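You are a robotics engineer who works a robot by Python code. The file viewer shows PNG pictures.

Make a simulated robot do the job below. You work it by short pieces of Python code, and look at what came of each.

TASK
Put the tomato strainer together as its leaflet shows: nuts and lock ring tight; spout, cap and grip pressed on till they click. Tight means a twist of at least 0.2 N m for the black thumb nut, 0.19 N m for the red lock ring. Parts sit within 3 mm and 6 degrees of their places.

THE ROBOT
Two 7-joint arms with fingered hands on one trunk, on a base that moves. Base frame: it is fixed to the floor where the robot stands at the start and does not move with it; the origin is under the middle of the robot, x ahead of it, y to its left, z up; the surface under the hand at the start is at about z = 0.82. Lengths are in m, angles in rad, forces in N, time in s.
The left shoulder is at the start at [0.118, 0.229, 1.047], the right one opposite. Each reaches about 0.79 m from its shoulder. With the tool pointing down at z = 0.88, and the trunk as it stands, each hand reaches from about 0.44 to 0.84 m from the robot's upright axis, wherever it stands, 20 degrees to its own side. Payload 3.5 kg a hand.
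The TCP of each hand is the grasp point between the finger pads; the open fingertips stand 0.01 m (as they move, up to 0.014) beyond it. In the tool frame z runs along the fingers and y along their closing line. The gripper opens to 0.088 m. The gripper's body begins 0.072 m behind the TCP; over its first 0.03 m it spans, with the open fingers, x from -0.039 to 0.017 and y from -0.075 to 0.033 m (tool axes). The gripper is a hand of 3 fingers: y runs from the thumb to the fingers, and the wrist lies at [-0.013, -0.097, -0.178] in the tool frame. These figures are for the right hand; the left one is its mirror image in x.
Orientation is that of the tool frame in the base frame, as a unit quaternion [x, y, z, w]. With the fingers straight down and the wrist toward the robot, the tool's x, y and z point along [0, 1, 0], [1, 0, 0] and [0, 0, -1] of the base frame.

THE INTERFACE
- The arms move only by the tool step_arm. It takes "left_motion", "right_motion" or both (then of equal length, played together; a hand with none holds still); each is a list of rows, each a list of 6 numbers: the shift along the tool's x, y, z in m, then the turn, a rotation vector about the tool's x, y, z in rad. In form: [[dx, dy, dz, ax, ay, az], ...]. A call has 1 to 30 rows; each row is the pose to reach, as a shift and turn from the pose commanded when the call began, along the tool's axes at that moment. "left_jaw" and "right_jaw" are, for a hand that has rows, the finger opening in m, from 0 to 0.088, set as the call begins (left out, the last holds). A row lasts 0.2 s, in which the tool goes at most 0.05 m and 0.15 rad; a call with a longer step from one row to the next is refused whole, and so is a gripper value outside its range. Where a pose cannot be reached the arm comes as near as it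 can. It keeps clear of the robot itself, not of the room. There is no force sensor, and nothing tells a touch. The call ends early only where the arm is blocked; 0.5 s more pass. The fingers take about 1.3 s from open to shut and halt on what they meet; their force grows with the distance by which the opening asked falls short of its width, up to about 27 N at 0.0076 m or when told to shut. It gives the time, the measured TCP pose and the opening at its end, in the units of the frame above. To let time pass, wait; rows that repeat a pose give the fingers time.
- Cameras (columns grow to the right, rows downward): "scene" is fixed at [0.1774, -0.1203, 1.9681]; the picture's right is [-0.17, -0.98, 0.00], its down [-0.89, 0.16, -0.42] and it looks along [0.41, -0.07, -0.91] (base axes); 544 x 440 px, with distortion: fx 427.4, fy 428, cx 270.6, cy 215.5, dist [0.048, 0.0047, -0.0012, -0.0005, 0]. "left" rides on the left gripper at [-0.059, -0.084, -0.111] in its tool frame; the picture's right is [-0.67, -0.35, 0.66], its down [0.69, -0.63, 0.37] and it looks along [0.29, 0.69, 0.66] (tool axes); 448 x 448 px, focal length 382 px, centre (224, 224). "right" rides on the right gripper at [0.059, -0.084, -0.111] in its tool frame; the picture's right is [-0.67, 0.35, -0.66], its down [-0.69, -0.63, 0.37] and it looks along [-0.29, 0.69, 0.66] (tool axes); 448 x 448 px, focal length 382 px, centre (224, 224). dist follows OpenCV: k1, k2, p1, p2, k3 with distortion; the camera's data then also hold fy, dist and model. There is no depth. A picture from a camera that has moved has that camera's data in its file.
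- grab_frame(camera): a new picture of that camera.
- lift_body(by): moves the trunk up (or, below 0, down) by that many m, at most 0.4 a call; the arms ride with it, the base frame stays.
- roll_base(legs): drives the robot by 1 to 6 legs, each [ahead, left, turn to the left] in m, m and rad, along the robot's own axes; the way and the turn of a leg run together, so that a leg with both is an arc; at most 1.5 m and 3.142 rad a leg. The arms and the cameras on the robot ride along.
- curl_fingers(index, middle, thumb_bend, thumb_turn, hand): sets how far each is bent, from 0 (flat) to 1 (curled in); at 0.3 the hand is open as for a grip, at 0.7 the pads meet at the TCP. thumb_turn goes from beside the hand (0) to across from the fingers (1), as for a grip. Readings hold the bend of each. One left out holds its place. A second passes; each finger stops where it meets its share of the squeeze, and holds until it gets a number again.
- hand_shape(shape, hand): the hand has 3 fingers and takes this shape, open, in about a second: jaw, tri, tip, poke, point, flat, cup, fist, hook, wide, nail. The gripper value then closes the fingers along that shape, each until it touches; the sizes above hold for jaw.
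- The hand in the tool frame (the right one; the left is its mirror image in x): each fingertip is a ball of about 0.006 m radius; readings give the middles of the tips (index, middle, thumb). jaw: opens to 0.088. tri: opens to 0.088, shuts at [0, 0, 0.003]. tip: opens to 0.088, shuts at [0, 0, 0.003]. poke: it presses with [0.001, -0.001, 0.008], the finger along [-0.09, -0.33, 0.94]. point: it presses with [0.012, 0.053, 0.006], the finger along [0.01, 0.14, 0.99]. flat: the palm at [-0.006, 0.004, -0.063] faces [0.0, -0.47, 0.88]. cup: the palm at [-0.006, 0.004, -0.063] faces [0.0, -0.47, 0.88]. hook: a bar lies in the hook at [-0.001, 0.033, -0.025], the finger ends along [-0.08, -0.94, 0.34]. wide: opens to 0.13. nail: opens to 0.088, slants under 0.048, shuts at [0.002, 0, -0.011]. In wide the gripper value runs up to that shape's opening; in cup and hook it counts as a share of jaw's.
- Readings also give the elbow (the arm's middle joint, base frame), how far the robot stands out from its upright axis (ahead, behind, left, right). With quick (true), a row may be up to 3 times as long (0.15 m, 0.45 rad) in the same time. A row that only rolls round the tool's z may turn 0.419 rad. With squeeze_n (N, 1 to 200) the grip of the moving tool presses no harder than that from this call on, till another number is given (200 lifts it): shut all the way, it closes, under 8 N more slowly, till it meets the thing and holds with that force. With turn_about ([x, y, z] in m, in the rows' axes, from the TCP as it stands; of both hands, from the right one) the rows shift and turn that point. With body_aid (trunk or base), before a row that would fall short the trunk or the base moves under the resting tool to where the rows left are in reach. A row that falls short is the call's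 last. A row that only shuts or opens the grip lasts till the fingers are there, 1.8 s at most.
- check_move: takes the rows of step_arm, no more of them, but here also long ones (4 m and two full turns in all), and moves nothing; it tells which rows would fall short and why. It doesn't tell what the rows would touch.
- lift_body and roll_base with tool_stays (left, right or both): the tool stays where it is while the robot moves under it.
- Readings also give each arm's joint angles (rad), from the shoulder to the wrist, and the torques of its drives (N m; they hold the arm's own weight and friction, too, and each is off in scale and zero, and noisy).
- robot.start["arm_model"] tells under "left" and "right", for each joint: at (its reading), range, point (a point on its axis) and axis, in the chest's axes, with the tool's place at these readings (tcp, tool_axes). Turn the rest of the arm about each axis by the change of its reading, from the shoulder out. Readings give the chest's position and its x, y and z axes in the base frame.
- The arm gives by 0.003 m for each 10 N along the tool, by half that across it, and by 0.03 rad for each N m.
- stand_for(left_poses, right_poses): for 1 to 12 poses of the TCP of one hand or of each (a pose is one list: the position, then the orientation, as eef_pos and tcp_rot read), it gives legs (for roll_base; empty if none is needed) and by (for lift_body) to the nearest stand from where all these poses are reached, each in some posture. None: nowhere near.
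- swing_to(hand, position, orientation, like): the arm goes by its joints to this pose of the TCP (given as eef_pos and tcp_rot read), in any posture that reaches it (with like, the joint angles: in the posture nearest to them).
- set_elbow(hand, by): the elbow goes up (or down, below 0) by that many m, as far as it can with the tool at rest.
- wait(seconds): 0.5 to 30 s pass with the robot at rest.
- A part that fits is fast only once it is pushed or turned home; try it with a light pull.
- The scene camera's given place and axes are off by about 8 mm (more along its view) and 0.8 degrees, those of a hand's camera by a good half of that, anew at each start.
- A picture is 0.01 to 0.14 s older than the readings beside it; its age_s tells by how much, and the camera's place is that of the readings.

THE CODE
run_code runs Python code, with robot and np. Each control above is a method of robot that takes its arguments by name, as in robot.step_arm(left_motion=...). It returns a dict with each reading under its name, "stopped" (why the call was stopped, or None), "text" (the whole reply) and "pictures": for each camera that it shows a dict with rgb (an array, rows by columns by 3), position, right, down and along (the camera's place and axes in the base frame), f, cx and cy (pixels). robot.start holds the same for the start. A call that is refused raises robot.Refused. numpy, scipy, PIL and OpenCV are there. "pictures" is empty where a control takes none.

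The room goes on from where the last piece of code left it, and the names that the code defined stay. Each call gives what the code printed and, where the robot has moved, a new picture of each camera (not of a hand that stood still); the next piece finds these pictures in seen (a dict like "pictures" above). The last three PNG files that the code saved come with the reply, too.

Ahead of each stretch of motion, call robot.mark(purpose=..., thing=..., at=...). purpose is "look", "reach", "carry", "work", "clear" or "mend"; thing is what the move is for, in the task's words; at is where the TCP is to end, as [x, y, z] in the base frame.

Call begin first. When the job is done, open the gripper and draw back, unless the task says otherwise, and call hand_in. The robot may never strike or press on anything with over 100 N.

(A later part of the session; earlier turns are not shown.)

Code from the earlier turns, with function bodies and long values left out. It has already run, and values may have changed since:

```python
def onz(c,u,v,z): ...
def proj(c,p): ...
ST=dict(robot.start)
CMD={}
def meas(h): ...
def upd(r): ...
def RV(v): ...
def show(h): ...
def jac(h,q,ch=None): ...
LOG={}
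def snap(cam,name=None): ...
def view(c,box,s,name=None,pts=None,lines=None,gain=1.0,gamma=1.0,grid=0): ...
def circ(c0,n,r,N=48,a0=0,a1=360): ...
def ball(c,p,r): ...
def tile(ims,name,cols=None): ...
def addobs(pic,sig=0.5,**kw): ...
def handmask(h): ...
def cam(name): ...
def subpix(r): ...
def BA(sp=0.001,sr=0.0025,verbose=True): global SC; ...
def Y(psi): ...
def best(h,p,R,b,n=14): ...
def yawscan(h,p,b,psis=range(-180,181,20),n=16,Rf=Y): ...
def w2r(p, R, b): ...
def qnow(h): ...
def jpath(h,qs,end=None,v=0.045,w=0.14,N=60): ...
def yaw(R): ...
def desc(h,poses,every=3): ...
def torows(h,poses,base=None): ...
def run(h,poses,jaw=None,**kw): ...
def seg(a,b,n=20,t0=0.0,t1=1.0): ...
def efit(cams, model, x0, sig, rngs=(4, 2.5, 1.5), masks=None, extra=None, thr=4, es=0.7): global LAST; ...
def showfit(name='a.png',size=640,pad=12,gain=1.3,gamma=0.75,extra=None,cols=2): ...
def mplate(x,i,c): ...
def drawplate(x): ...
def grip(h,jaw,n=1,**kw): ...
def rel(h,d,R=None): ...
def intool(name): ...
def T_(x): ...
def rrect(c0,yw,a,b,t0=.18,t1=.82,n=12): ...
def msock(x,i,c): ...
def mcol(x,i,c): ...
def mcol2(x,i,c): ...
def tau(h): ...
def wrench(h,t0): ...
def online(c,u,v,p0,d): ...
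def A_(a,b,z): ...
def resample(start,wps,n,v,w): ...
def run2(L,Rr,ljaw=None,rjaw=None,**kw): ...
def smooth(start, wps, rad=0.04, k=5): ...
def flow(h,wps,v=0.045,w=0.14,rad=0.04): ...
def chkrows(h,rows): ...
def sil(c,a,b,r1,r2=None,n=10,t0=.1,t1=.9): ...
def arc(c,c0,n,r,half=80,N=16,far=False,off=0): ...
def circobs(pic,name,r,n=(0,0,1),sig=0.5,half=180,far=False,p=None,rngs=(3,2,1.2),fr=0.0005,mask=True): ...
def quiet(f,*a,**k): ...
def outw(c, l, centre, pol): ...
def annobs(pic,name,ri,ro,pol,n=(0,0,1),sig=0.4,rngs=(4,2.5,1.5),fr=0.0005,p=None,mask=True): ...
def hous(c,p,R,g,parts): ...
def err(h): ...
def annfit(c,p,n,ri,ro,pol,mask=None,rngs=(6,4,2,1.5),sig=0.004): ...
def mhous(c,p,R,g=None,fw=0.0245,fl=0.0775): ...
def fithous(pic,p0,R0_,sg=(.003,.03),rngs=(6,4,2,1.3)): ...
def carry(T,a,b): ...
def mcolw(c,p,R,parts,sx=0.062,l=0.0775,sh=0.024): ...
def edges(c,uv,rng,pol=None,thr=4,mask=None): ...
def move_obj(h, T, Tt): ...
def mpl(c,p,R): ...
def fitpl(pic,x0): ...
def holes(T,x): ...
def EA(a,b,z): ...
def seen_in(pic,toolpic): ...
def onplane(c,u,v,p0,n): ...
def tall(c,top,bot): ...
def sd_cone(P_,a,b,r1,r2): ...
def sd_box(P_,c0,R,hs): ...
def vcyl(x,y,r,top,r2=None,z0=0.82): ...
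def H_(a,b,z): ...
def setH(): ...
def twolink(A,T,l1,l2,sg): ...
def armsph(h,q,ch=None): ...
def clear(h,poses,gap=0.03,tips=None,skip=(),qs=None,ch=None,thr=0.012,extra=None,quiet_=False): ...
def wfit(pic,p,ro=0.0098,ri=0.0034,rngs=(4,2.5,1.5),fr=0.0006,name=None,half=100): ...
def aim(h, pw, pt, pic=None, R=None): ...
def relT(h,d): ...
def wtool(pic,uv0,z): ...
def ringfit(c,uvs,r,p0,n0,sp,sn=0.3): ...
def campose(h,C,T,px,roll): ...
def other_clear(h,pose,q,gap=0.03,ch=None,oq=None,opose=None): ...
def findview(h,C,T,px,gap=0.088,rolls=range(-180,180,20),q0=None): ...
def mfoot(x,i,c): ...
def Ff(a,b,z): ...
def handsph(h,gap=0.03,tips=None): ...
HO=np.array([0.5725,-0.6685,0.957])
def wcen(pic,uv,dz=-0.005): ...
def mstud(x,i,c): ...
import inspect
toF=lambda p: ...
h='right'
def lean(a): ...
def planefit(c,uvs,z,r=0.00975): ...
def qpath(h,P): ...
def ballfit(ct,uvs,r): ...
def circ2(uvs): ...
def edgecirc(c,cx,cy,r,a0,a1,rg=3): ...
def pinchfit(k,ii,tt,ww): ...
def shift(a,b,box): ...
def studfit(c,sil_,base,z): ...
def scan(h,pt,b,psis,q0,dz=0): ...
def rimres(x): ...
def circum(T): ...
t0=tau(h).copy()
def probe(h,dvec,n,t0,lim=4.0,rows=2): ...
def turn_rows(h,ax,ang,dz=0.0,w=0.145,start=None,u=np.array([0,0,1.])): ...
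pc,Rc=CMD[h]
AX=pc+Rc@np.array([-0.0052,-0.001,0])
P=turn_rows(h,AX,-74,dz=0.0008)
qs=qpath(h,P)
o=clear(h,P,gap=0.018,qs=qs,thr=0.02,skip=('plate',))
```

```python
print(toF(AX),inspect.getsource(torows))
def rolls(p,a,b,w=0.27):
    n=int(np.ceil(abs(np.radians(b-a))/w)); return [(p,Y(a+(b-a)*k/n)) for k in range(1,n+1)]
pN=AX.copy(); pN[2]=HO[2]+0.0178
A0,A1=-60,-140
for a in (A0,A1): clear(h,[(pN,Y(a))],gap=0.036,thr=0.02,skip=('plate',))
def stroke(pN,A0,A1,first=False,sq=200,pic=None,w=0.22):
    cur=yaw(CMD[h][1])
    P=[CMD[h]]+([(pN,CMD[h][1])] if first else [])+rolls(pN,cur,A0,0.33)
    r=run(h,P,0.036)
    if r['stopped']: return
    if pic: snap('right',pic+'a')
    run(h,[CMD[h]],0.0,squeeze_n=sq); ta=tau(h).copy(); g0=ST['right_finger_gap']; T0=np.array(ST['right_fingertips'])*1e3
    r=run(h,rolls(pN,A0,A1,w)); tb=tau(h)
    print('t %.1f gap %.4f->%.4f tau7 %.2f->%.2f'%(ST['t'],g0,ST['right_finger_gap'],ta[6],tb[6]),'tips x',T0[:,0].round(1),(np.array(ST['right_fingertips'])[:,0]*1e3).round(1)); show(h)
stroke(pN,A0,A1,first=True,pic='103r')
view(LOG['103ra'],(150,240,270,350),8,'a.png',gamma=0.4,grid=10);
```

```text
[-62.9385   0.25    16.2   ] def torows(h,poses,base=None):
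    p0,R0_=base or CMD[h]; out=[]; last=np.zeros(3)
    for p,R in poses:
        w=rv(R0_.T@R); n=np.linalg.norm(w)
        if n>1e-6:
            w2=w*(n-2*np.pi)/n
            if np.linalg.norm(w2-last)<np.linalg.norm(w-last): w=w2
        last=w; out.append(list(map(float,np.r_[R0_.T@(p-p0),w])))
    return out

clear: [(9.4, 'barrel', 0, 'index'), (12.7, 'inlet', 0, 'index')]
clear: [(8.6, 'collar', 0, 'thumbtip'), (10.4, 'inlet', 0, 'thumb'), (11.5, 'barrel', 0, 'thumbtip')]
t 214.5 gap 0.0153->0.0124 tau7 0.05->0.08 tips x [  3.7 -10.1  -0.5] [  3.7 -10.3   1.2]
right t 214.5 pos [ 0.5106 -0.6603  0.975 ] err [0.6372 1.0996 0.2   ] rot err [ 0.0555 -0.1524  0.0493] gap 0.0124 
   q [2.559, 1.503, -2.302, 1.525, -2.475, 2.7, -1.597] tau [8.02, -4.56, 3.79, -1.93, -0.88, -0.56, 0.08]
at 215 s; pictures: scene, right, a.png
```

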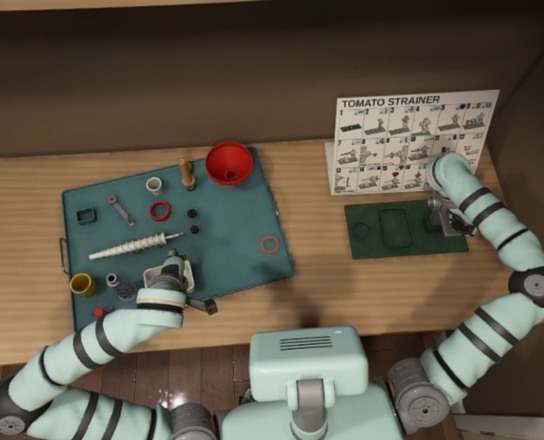

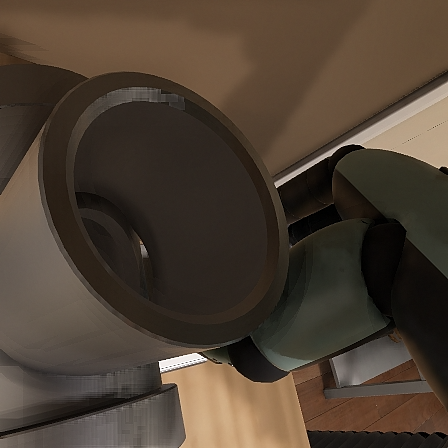

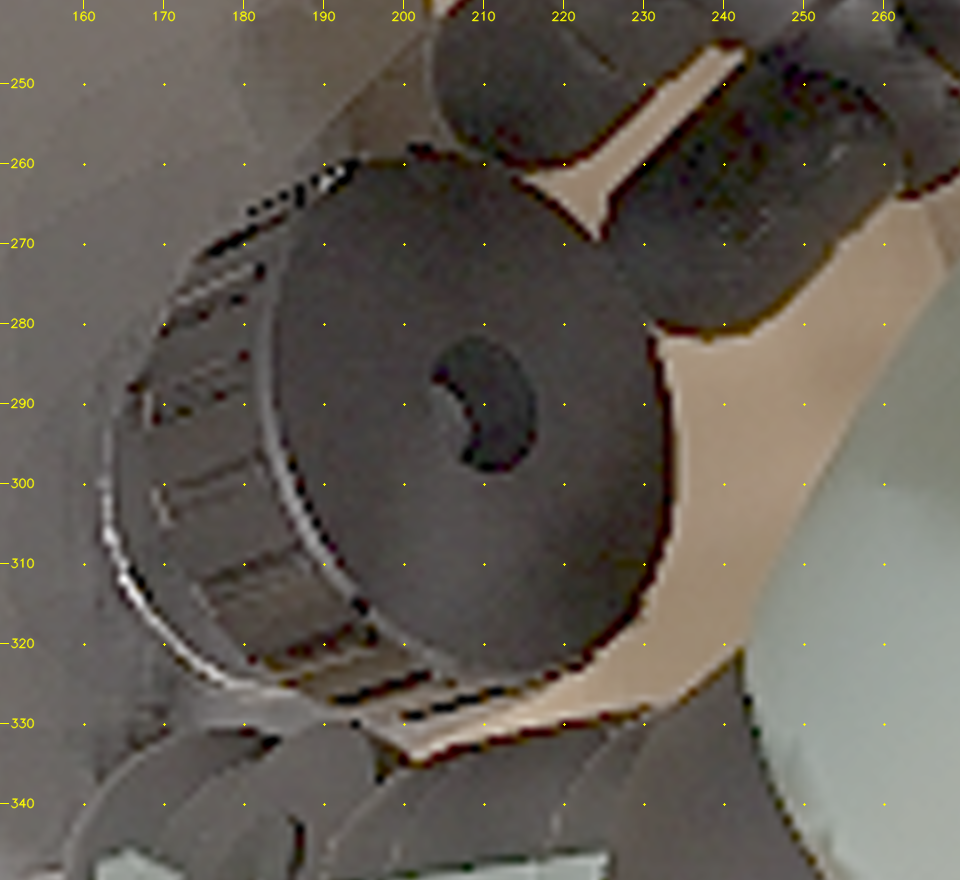

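```python
stroke(pN,A0,A1,pic='104r')
tile([view(LOG[k],(155,250,240,335),6,gamma=0.4,grid=10) for k in ('103ra','104ra')],'a.png')
print(shift('103ra','104ra',(100,330,160,390)),shift('103ra','104ra',(200,278,222,302)))
```

```text
t 220.6 gap 0.0174->0.0130 tau7 0.07->-0.04 tips x [ 6.3 -8.4 -0.1] [ 7.2 -8.4 -2.2]
right t 220.6 pos [ 0.51   -0.6616  0.9731] err [ 0.0372 -0.2004 -1.7   ] rot err [0.2008 0.1594 0.0493] gap 0.013 
   q [2.552, 1.503, -2.299, 1.524, -2.478, 2.702, -1.602] tau [7.36, -4.72, 4.47, -1.47, -0.32, -0.27, -0.04]
(array([1.87, 2.91]), 0.952) (array([1.55, 3.28]), 0.936)
at 221 s; pictures: scene, a.png
```

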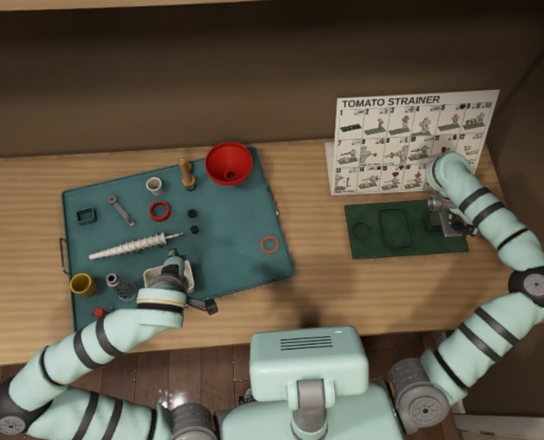

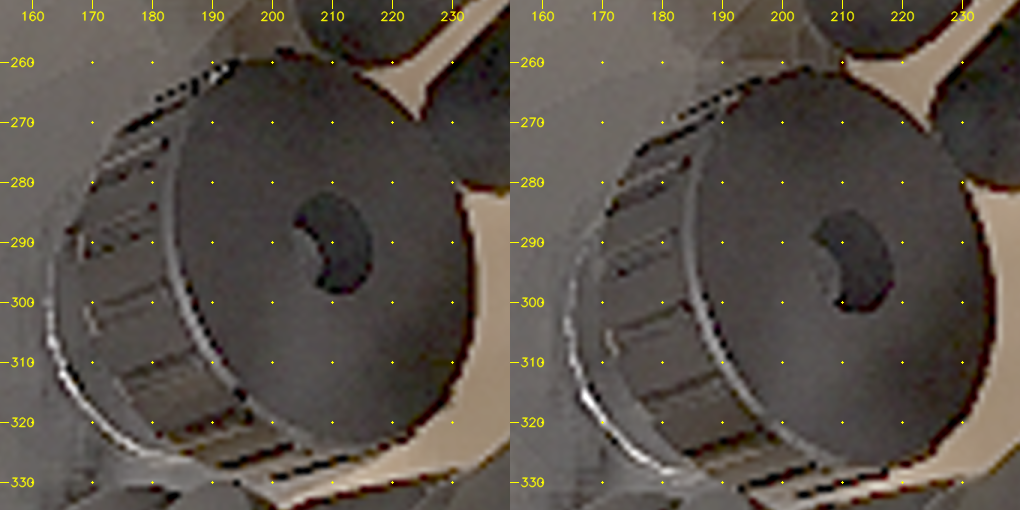

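```python
stroke(pN,A0,-137,pic='105r')
tile([view(LOG[k],(155,250,240,335),6,gamma=0.4,grid=10) for k in ('104ra','105ra')],'a.png')
print(shift('104ra','105ra',(100,330,160,390)),shift('104ra','105ra',(202,281,224,305)))
```

```text
t 226.6 gap 0.0176->0.0131 tau7 0.13->0.25 tips x [ 5.2 -8.7 -1.8] [ 7.2 -8.9 -3.6]
right t 226.6 pos [ 0.5086 -0.6621  0.9746] err [-1.3628 -0.7004 -0.2   ] rot err [ 0.      0.     -0.1341] gap 0.0131 
   q [2.555, 1.52, -2.278, 1.553, -2.525, 2.716, -1.642] tau [7.57, -3.83, 4.2, -1.58, -0.85, -0.57, 0.25]
(array([-0.64, -1.61]), 0.979) (array([-0.2 , -2.02]), 0.903)
at 227 s; pictures: scene, a.png
```

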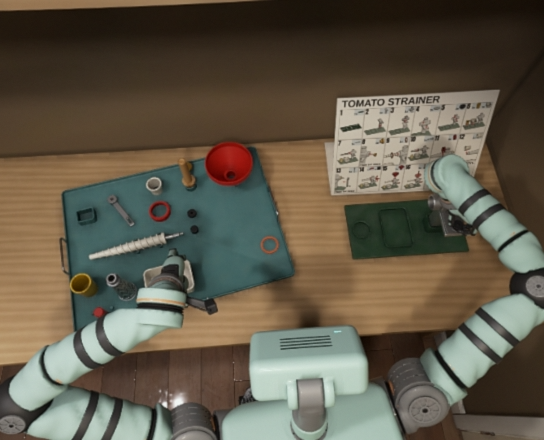

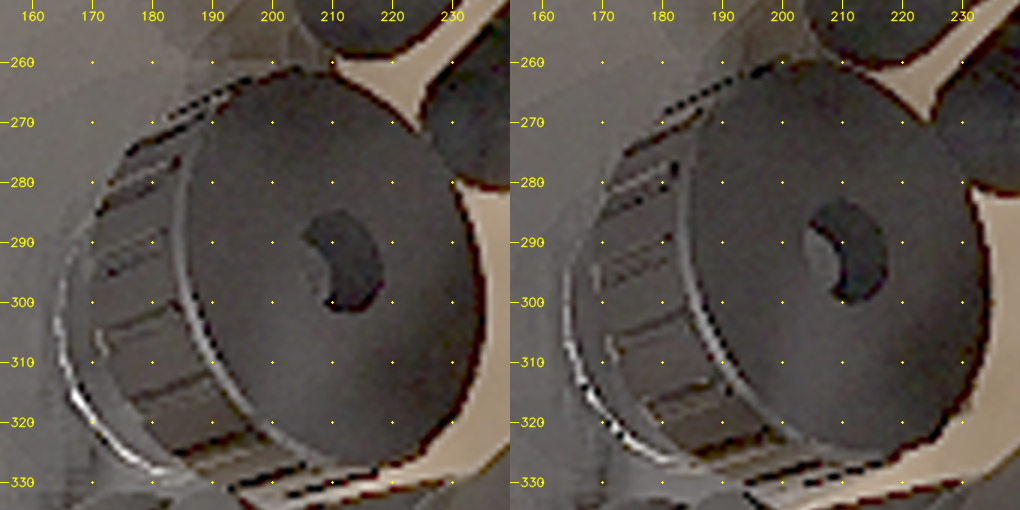

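```python
def tauavg(h,n=12):
    T=[]
    for i in range(n): upd(robot.grab_frame(camera='scene')); T.append(tau(h).copy())
    T=np.array(T); return T.mean(0),T.std(0)
m,s=tauavg(h); print(m.round(3),s.round(3),ST['t'])
p_,R_,J,_=jac(h,qnow(h)); print(J[:,6].round(3),J[:,5].round(3),J[:,4].round(3))
```

```text
[ 7.57 -3.83  4.2  -1.58 -0.85 -0.57  0.25] [0. 0. 0. 0. 0. 0. 0.] 226.6
[ 0.011 -0.028  0.008 -0.44  -0.41  -0.799] [-0.112  0.12  -0.012  0.329  0.217 -0.919] [-0.066  0.18  -0.054  0.943  0.306 -0.134]
at 227 s; pictures: none, as the robot has not moved
```

```python
run(h,[CMD[h]]+rolls(pN,-137,A0,0.33),0.036); print('open',tau(h)[6]); snap('right','106ra')
run(h,[CMD[h]],0.0); print('shut',tau(h)[6],ST['right_fingertips']); snap('right','106rb')
run(h,rolls(pN,A0,-85,0.15)); print(tau(h).round(2),ST['right_finger_gap'],ST['right_fingertips']); show(h); snap('right','106rc')
tile([view(LOG[k],(155,250,240,335),6,gamma=0.4,grid=10) for k in ('105ra','106ra','106rb','106rc')],'a.png',cols=2)
```

```text
open 0.12
shut 0.01 [[0.0028, 0.0157, 0.0026], [-0.0098, 0.0115, 0.004], [-0.0007, -0.0162, 0.0012]]
[ 5.23 -5.83  4.73 -0.75 -0.3  -0.05 -0.02] 0.0157 [[0.0064, 0.0141, 0.0033], [-0.0098, 0.0115, 0.004], [-0.001, -0.0158, 0.0014]]
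right t 231.6 pos [ 0.5107 -0.662   0.973 ] err [ 0.7372 -0.6004 -1.8   ] rot err [ 0.1095  0.1195 -0.1852] gap 0.0157 
   q [2.513, 1.812, -2.033, 1.948, -2.69, 2.347, -2.07] tau [5.23, -5.83, 4.73, -0.75, -0.3, -0.05, -0.02]
at 232 s; pictures: scene, right, a.png
```

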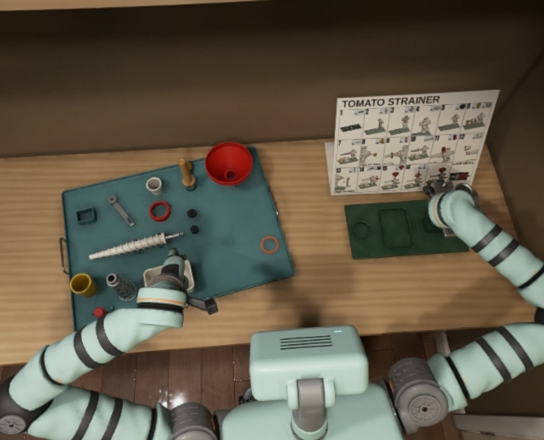

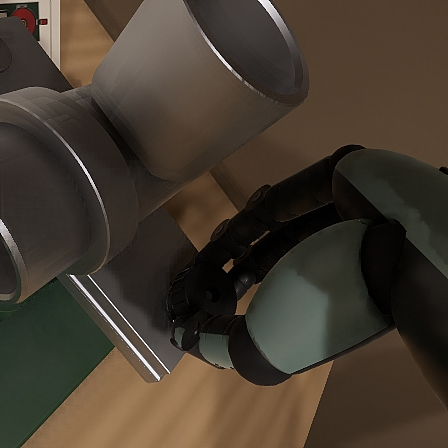

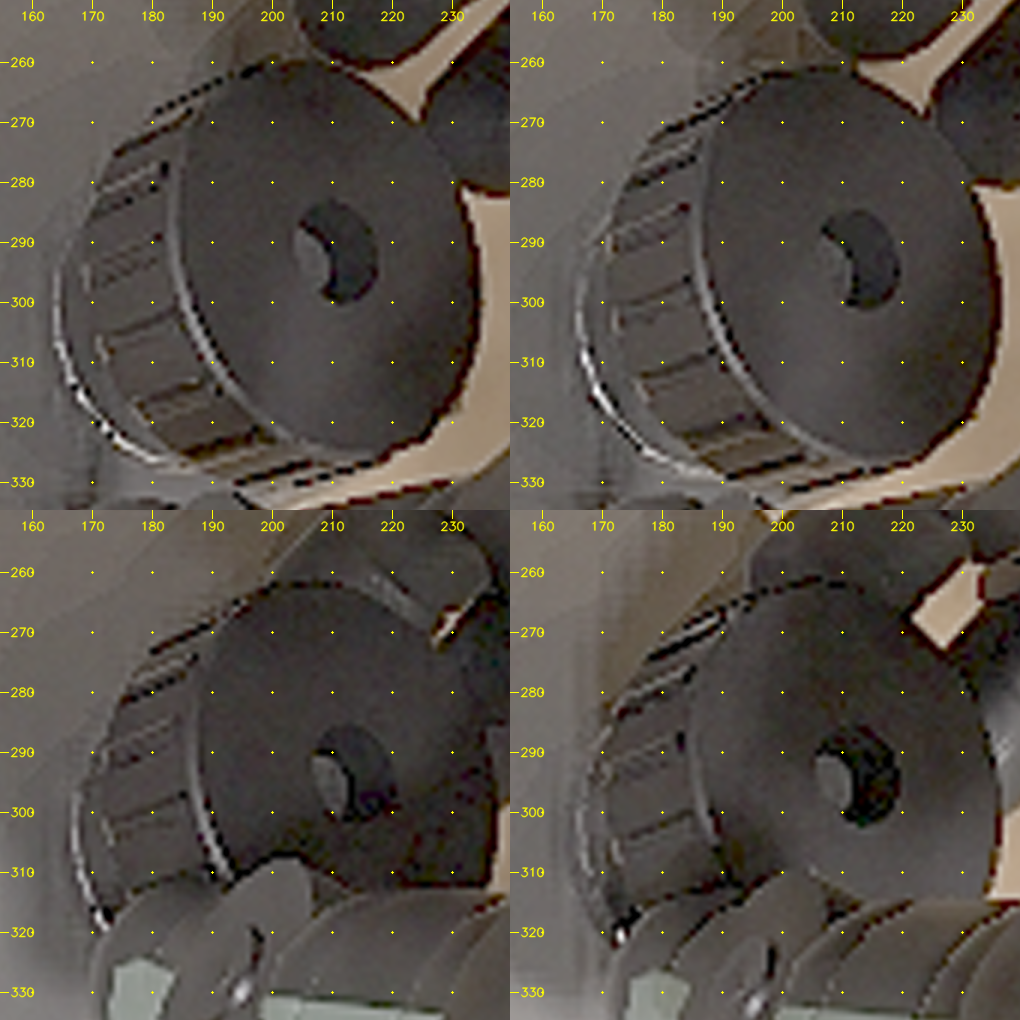

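```python
t1=tau(h).copy()
run(h,[rel(h,[0,0,0.0015]),rel(h,[0,0,0.003])]); show(h); print(wrench(h,t1).round(2),ST['right_fingertips'])
snap('right','107r'); print('foot',shift('106rc','107r',(100,320,165,385)),'nut',shift('106rc','107r',(200,280,226,308)))
tile([view(LOG[k],(155,250,240,335),6,gamma=0.4,grid=10) for k in ('106rc','107r')],'a.png',cols=2)
```

```text
right t 232.5 pos [ 0.511  -0.6632  0.9744] err [ 1.0372 -1.8004 -3.4   ] rot err [0.1095 0.1195 0.0438] gap 0.0156 
   q [2.519, 1.812, -2.032, 1.946, -2.695, 2.354, -2.082] tau [6.78, -6.26, 5.32, -1.11, -0.74, -0.17, 0.06]
[-0.03  0.11 -3.2   0.15 -0.03  0.1 ] [[0.0064, 0.0141, 0.0033], [-0.0098, 0.0115, 0.004], [-0.0001, -0.0159, 0.002]]
foot (array([-0.92,  0.47]), 0.993) nut (array([-2.01, -0.8 ]), 0.969)
at 233 s; pictures: scene, a.png
```

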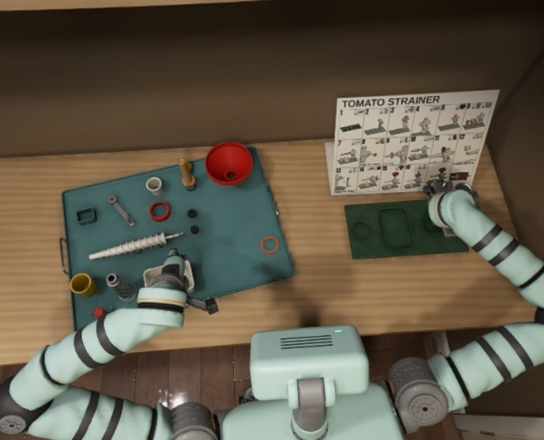

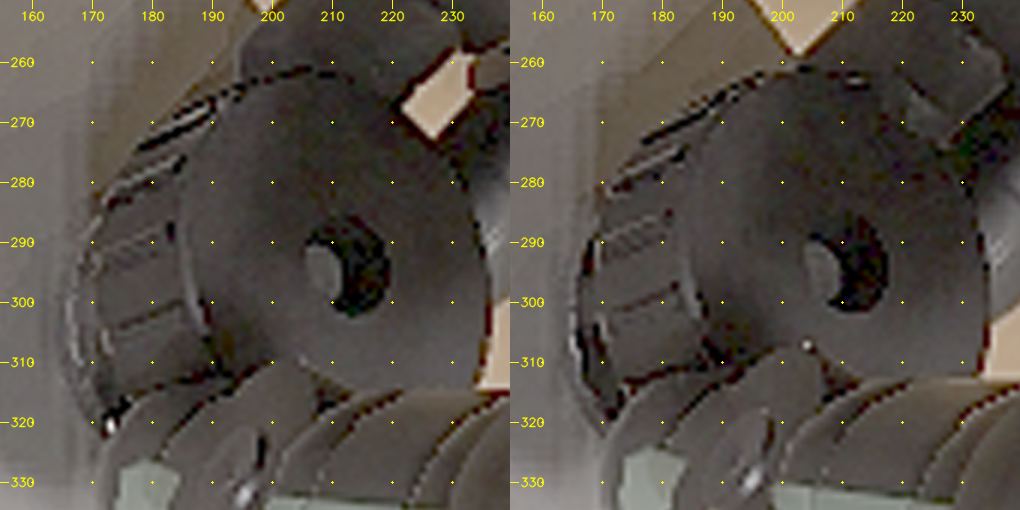

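```python
pN=pN+np.array([0,0,0.0005])
run(h,[(pN,Y(-85))]+rolls(pN,-85,-140,0.2)); print(tau(h).round(2),ST['right_finger_gap'],ST['right_fingertips'])
stroke(pN,A0,-130,pic='108r')
tile([view(LOG[k],(155,250,240,335),6,gamma=0.4,grid=10) for k in ('106ra','108ra')],'a.png')
print(shift('106ra','108ra',(100,330,160,390)),shift('106ra','108ra',(215,262,240,330)))
```

```text
[ 7.22 -4.41  4.2  -1.61 -0.46 -0.28  0.02] 0.0142 [[0.0022, 0.0136, 0.0033], [-0.0095, 0.0111, 0.003], [-0.0009, -0.0156, 0.0022]]
t 240.0 gap 0.0179->0.0128 tau7 0.11->0.13 tips x [ 5.1 -8.2  0. ] [  7.  -10.2  -0.9]
right t 240.0 pos [ 0.5103 -0.6611  0.9739] err [ 0.3372  0.2996 -1.4   ] rot err [-0.1077  0.0392 -0.2403] gap 0.0128 
   q [2.581, 1.55, -2.274, 1.614, -2.552, 2.67, -1.688] tau [7.73, -4.39, 4.14, -1.43, -0.7, -0.41, 0.13]
(array([-2.69,  0.58]), 0.993) (array([-2.29,  0.33]), 0.97)
at 240 s; pictures: scene, right, a.png
```

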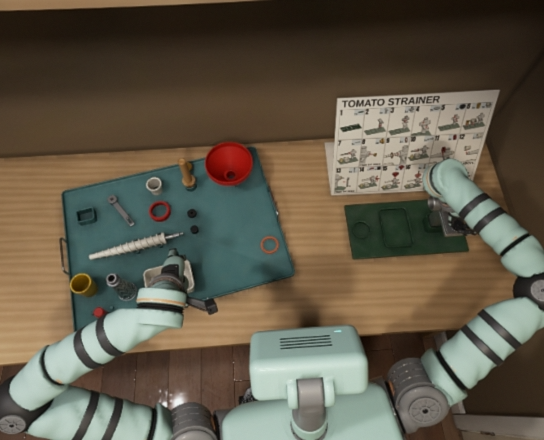

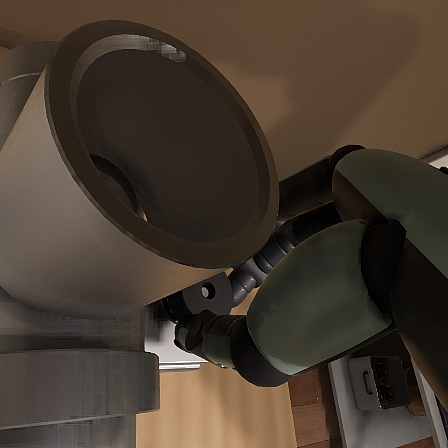

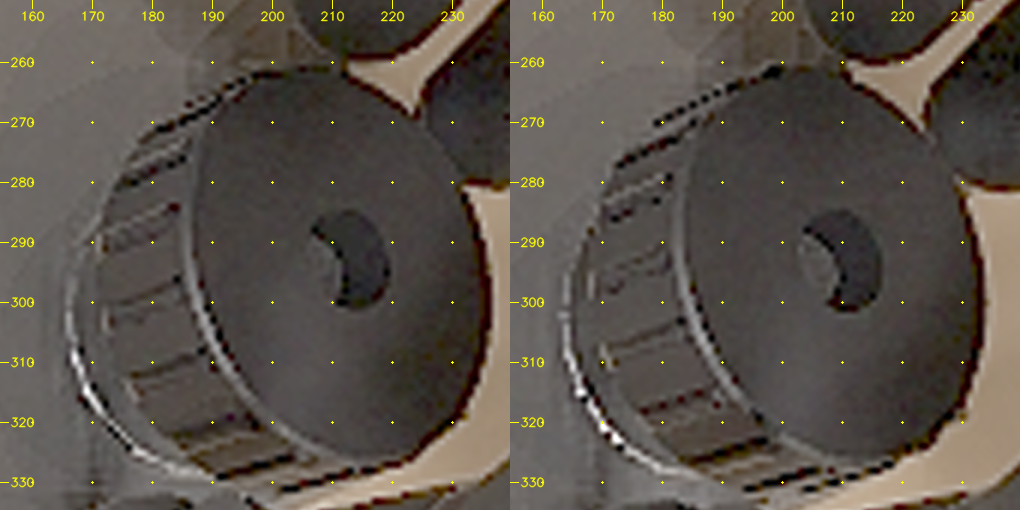

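```python
run(h,[CMD[h]]+rolls(pN,-130,A0,0.33),0.036); snap('right','109ra')
run(h,[CMD[h]],0.0); 
run(h,rolls(pN,A0,-78,0.16)); print(tau(h).round(2),ST['right_fingertips']); snap('right','109rb')
run(h,rolls(pN,-78,-88,0.2)); print(tau(h).round(2),ST['right_fingertips']); snap('right','109rc')
tile([view(LOG[k],(155,250,240,335),6,gamma=0.4,grid=10) for k in ('108ra','109ra','109rb','109rc')],'a.png',cols=2)
```

```text
[ 5.27 -5.    4.44 -0.94 -0.61 -0.23  0.04] [[0.0016, 0.0144, 0.0034], [-0.0095, 0.012, 0.0025], [-0.001, -0.0154, 0.0021]]
[ 5.98 -4.86  4.88 -0.93 -0.61 -0.39  0.15] [[0.0092, 0.0145, 0.0028], [-0.0075, 0.0116, 0.0018], [-0.0048, -0.0144, 0.0026]]
at 245 s; pictures: scene, right, a.png
```

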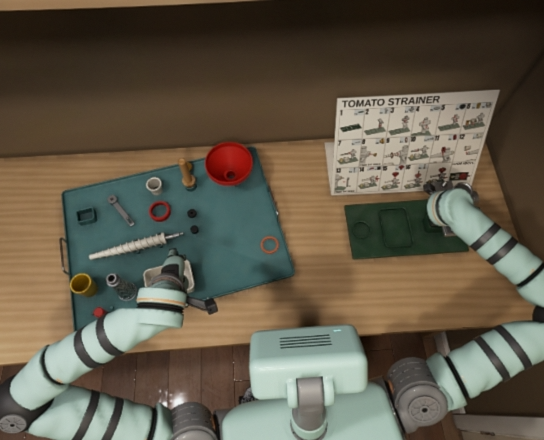

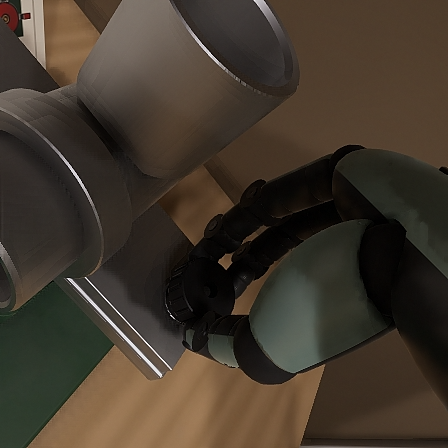

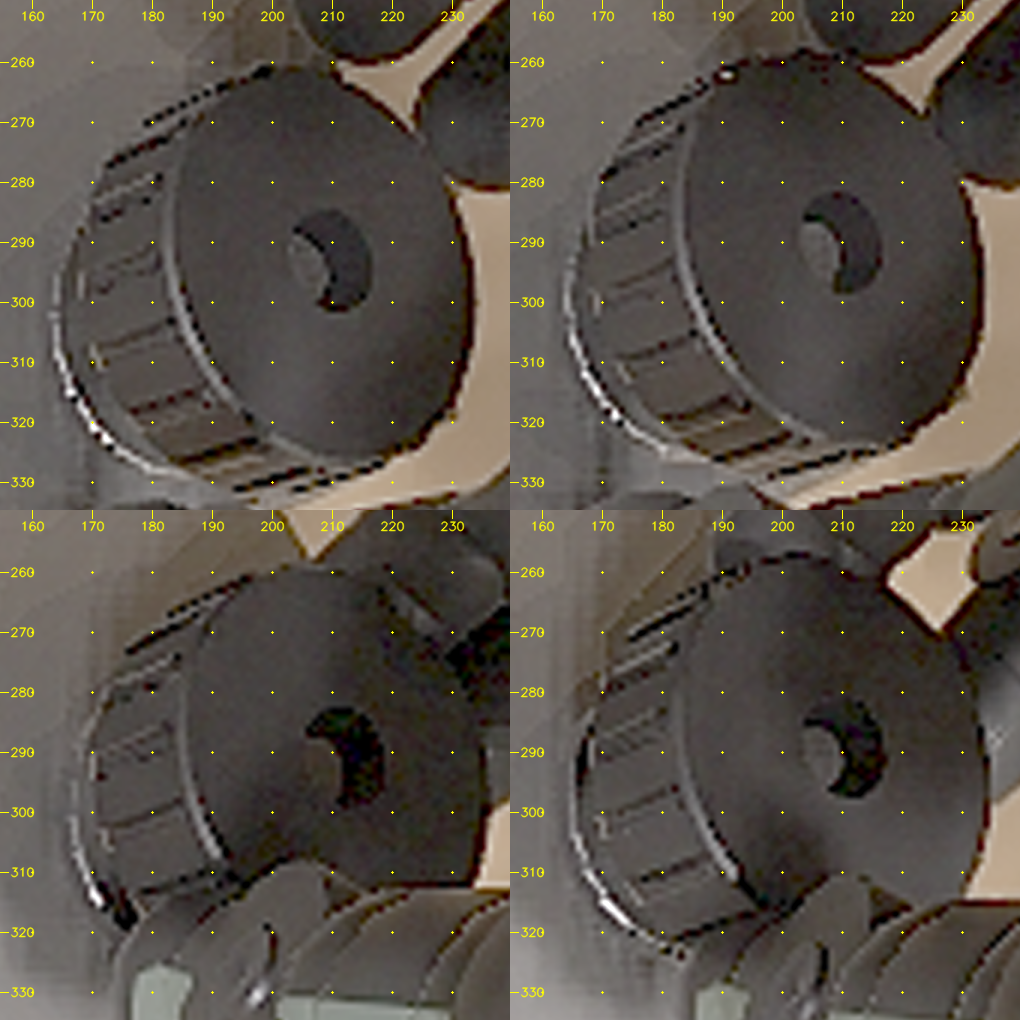

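```python
def tipx(h): return (np.array(ST[h+'_fingertips'])[:,:2]*1e3).round(1).tolist()
run(h,rolls(pN,-88,-108,0.13),squeeze_n=15); print(tau(h).round(2),tipx(h),ST['right_bend']); snap('right','110ra')
run(h,rolls(pN,-108,-128,0.13)); print(tau(h).round(2),tipx(h),ST['right_bend']); snap('right','110rb')
tile([view(LOG[k],(155,240,250,345),5,gamma=0.45,grid=10) for k in ('110ra','110rb')],'a.png',cols=2)
```

```text
[ 6.76 -4.53  4.51 -1.5  -1.31 -0.8   0.29] [[4.2, 16.0], [-9.2, 10.8], [1.5, -15.0]] [0.61, 0.66, 0.62, 1.0]
[ 6.69 -5.12  3.83 -2.09 -1.   -0.53  0.21] [[4.3, 15.3], [-10.0, 12.0], [0.1, -15.7]] [0.61, 0.66, 0.62, 1.0]
at 248 s; pictures: scene, right, a.png
```

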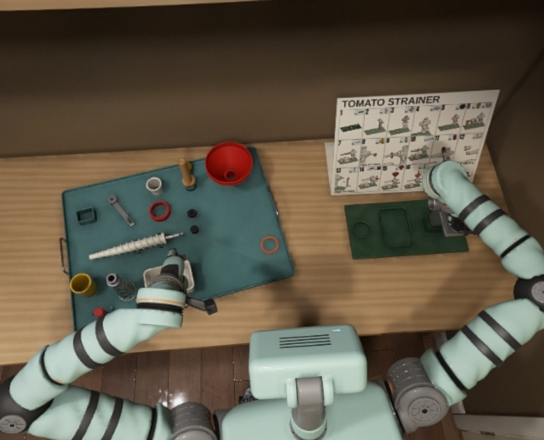

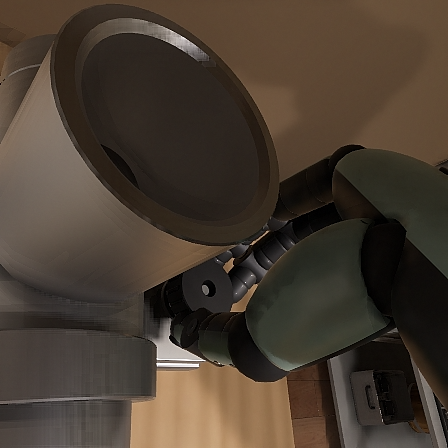

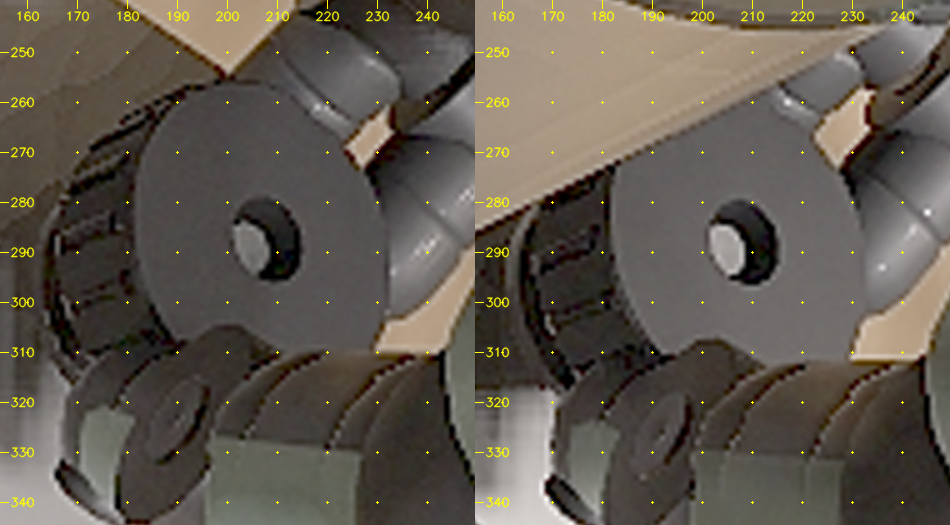

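```python
pN=pN+np.array([0.001,-0.0008,-0.0003])
def windup(h):
    T=np.array(ST[h+'_fingertips'])*1e3; return (T[0,0]-4.8)+(T[1,0]+9.4)-T[2,0]
def stroke2(pN,A0,A1,sq=15,w=0.25,pic=None,gap=0.034):
    cur=yaw(CMD[h][1])
    P=[CMD[h]]+([(pN,CMD[h][1])] if np.linalg.norm(pN-CMD[h][0])>1e-4 else [])+rolls(pN,cur,A0,0.36)
    r=run(h,P,gap)
    if r['stopped']: return 99
    if pic: snap('right',pic)
    r=run(h,[CMD[h]]+rolls(pN,A0,A1,w),0.0,squeeze_n=sq)
    print('t %.1f gap %.4f'%(ST['t'],ST['right_finger_gap']),tau(h)[4:].round(2),tipx(h),'W %.1f'%windup(h))
    return 99 if r['stopped'] else windup(h)
for i in range(4):
    W=stroke2(pN,-60,-138,pic='111r%d'%i)
    if W>3.5: break
tile([view(LOG['111r%d'%k],(185,265,235,315),6,gamma=0.4,grid=10) for k in range(i+1)],'a.png')
```

```text
t 252.4 gap 0.0174 [-0.53 -0.12  0.08] [[5.6, 13.6], [-9.7, 14.4], [-0.4, -15.8]] W 0.9
t 257.4 gap 0.0170 [-0.68 -0.26  0.15] [[4.3, 14.3], [-8.2, 12.5], [-0.3, -15.9]] W 1.0
t 262.6 gap 0.0175 [-0.6  -0.44  0.04] [[5.7, 13.6], [-8.8, 13.2], [-0.7, -17.9]] W 2.2
t 267.4 gap 0.0152 [-0.25 -0.19  0.08] [[4.6, 12.9], [-10.3, 11.9], [-1.8, -18.4]] W 0.7
at 267 s; pictures: scene, right, a.png
```

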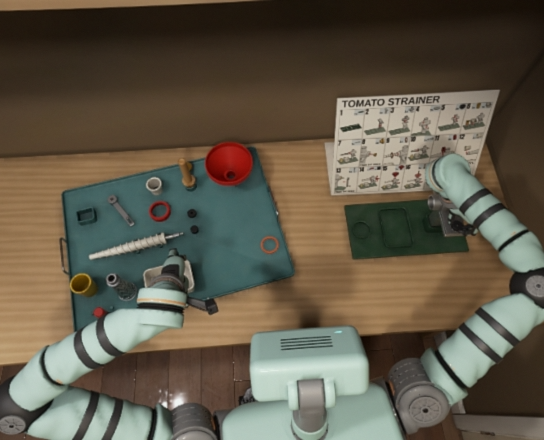

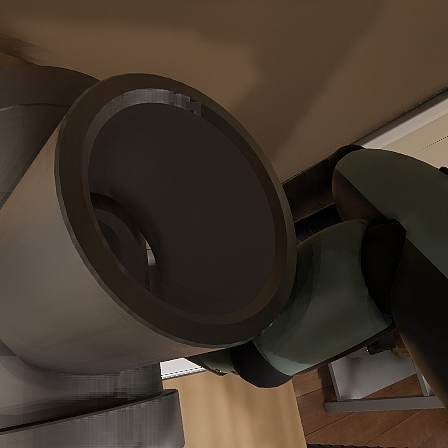

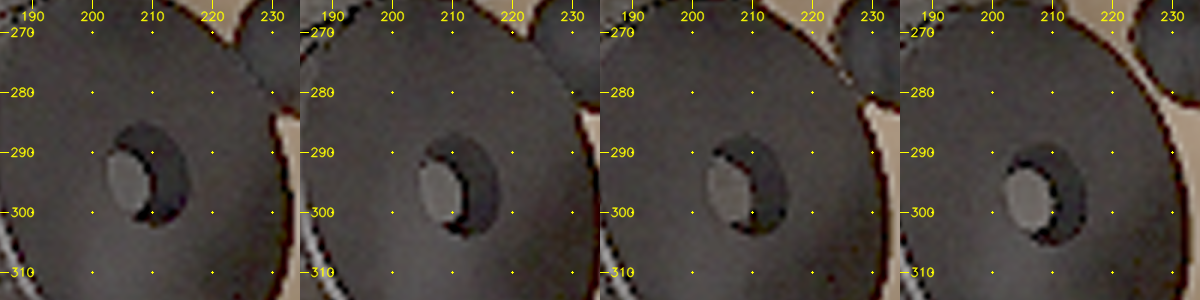

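```python
pN=pN+np.array([-0.0003,0.0003,-0.0009])
for i in range(4):
    W=stroke2(pN,-58,-140,pic='112r%d'%i)
    if W>3.5: break
tile([view(LOG['112r%d'%k],(185,265,235,315),6,gamma=0.4,grid=10) for k in range(i+1)],'a.png')
```

```text
t 272.4 gap 0.0171 [-0.42 -0.5   0.13] [[3.6, 12.4], [-9.2, 11.1], [-1.2, -18.8]] W 0.2
t 277.2 gap 0.0177 [-0.36 -0.28  0.14] [[6.0, 14.7], [-9.3, 12.7], [-1.1, -17.3]] W 2.4
t 282.0 gap 0.0155 [-0.05 -0.2   0.02] [[5.4, 12.0], [-8.8, 10.6], [-1.0, -18.4]] W 2.2
t 286.9 gap 0.0177 [-0.48 -0.43  0.21] [[4.8, 14.0], [-10.5, 11.4], [-1.3, -16.9]] W 0.2
at 287 s; pictures: scene, a.png
```

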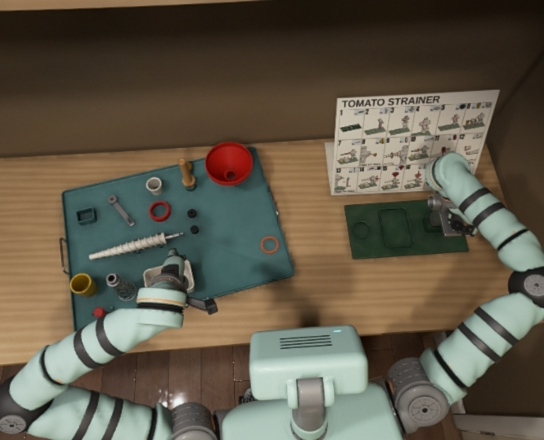

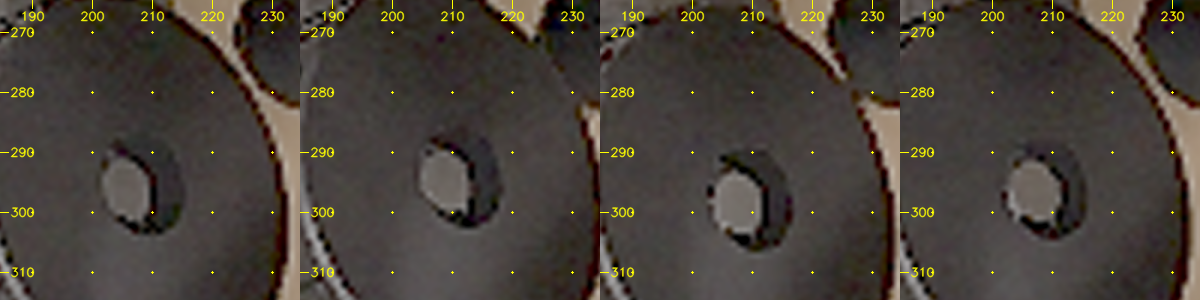

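```python
ims=[]
for k,uv,dep in (('103ra',(210,290),3.2),('112r3',(209,297),1.15)):
    c_=cam(k); top=onz(c_,*uv,HO[2]+0.0175+dep*1e-3); print(toF(top))
    b=top.copy(); b[2]=HO[2]+0.002
    L=[proj(c_,circ(top,[0,0,1],0.0125)),(proj(c_,circ(b,[0,0,1],0.00975)),1),(proj(c_,circ(top-[0,0,0.0085],[0,0,1],0.013)),2)]
    ims.append(view(c_,(150,255,240,340),6,gamma=0.4,grid=10,lines=L)); ims.append(view(c_,(150,255,240,340),6,gamma=0.4,grid=10))
tile(ims,'a.png',cols=2)
snap('left','112l'); view(LOG['112l'],(260,105,380,225),7,'b.png',gamma=0.5,grid=10);
```

```text
[-63.405   0.091  20.7  ]
[-63.2998   0.9097  18.65  ]
at 287 s; pictures: a.png, b.png
```

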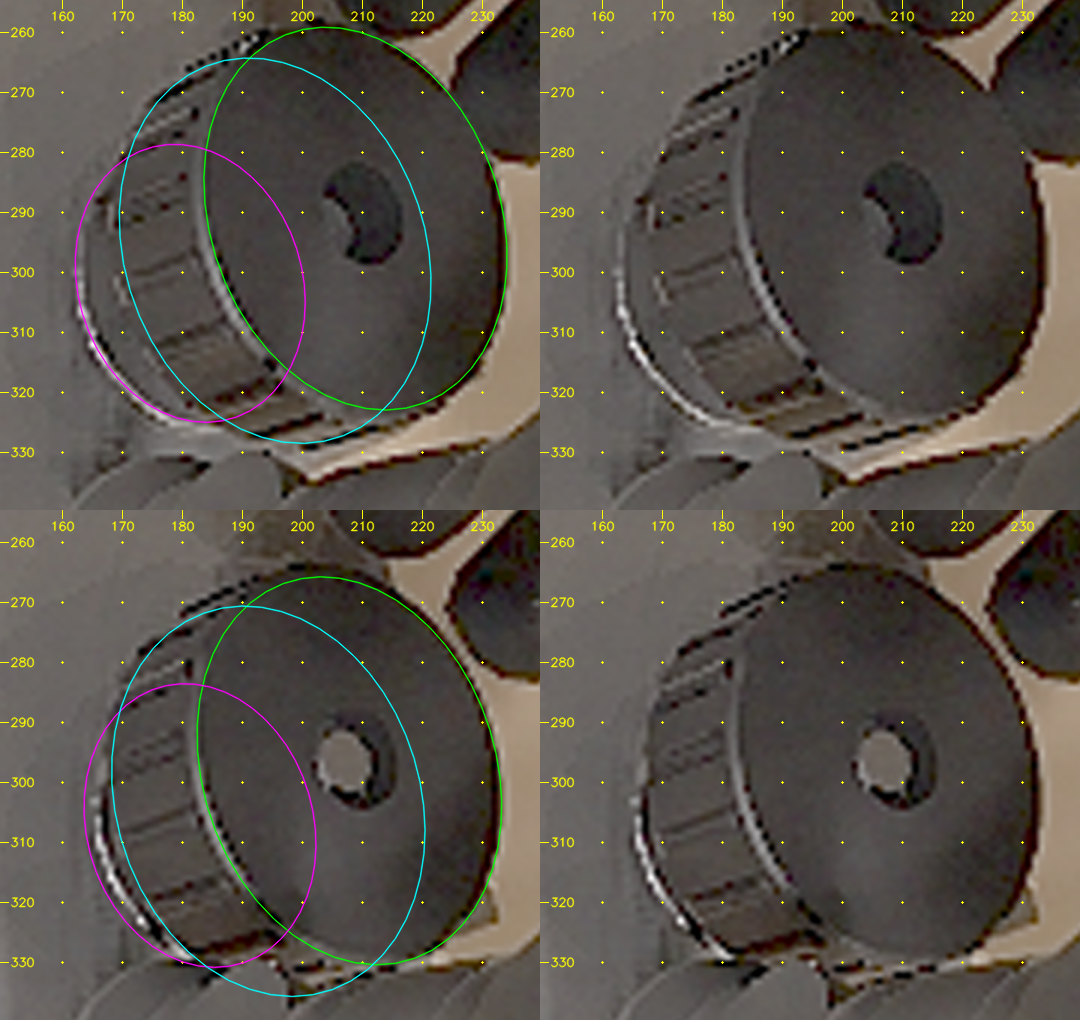

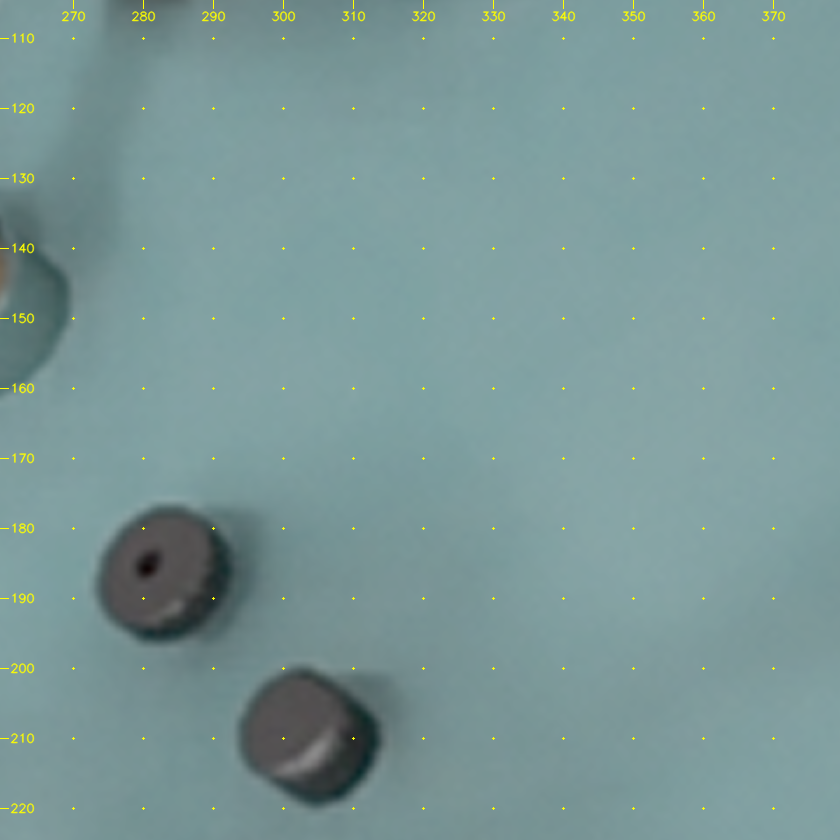

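```python
pN=pN+np.array([-0.0005,0.0003,-0.0013])
for i in range(3):
    W=stroke2(pN,-58,-140,pic='113r%d'%i)
    if W>3.5: break
tile([view(LOG['113r%d'%k],(155,255,240,340),4.5,gamma=0.4,grid=10) for k in range(i+1)],'a.png')
```

```text
t 292.0 gap 0.0161 [-0.61 -0.31  0.13] [[4.8, 13.8], [-9.0, 12.0], [-0.7, -17.3]] W 1.1
t 296.8 gap 0.0175 [-0.64 -0.12  0.09] [[4.8, 14.6], [-10.2, 12.1], [-1.3, -16.6]] W 0.5
t 301.4 gap 0.0166 [-0.43 -0.33  0.14] [[4.9, 13.8], [-9.0, 12.0], [-1.5, -17.1]] W 2.0
at 301 s; pictures: scene, a.png
```

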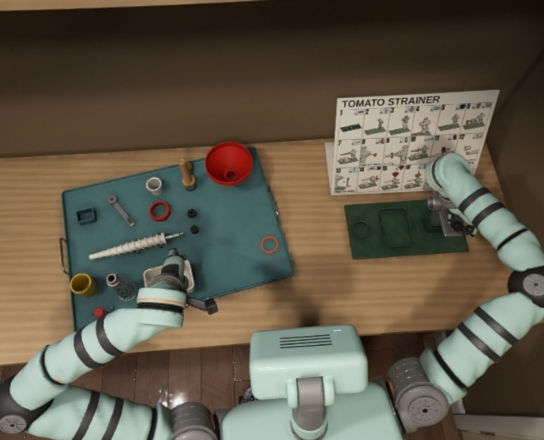

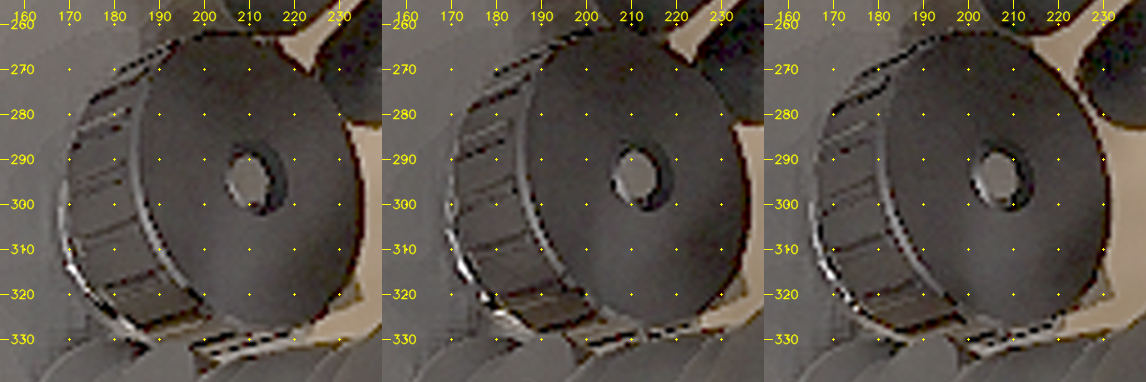

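```python
tile([view(LOG[k],(110,340,200,400),6,gamma=0.6,grid=10) for k in ('103ra','113r2')]+[view(LOG[k],(195,275,225,305),18,gamma=0.4,grid=5) for k in ('103ra','113r2')],'a.png',cols=2)
def nutfit(k,uv,z,r0=0.0127):
    c_=cam(k); p=onz(c_,*uv,z)
    def m(x,i,c): return [arc(c,np.r_[x[:2],z],[0,0,1],x[2],100,30,far=True),arc(c,np.r_[x[:2],z],[0,0,1],x[3],175,24)]
    x=quiet(efit,[c_],m,[p[0],p[1],r0,0.0034],[.002,.002,.001,.0005],rngs=(3,2,1.5),thr=2); print(k,z,(x[2:]*1e3).round(2),proj(c_,np.r_[x[:2],z]).round(1)); return x
for k,uv,z in (('95r',(183.5,289.7),0.8415),('96r',(214.8,296),0.8415),('103ra',(210,290),HO[2]+0.0207),('113r2',(208,294.5),HO[2]+0.018),('112r3',(209,297),HO[2]+0.0186),('111r3',(209,297),HO[2]+0.0192)): nutfit(k,uv,z)
```

```text
95r 0.8415 [12.95  3.36] [183.4 289.6]
96r 0.8415 [12.78  3.39] [214.6 295.8]
103ra 0.9777 [12.8   3.33] [209.9 290.2]
113r2 0.975 [12.9   3.35] [207.5 293.3]
112r3 0.9755999999999999 [12.83  3.29] [208.8 295.9]
111r3 0.9762 [12.75  3.34] [209.  296.7]
at 301 s; pictures: a.png
```

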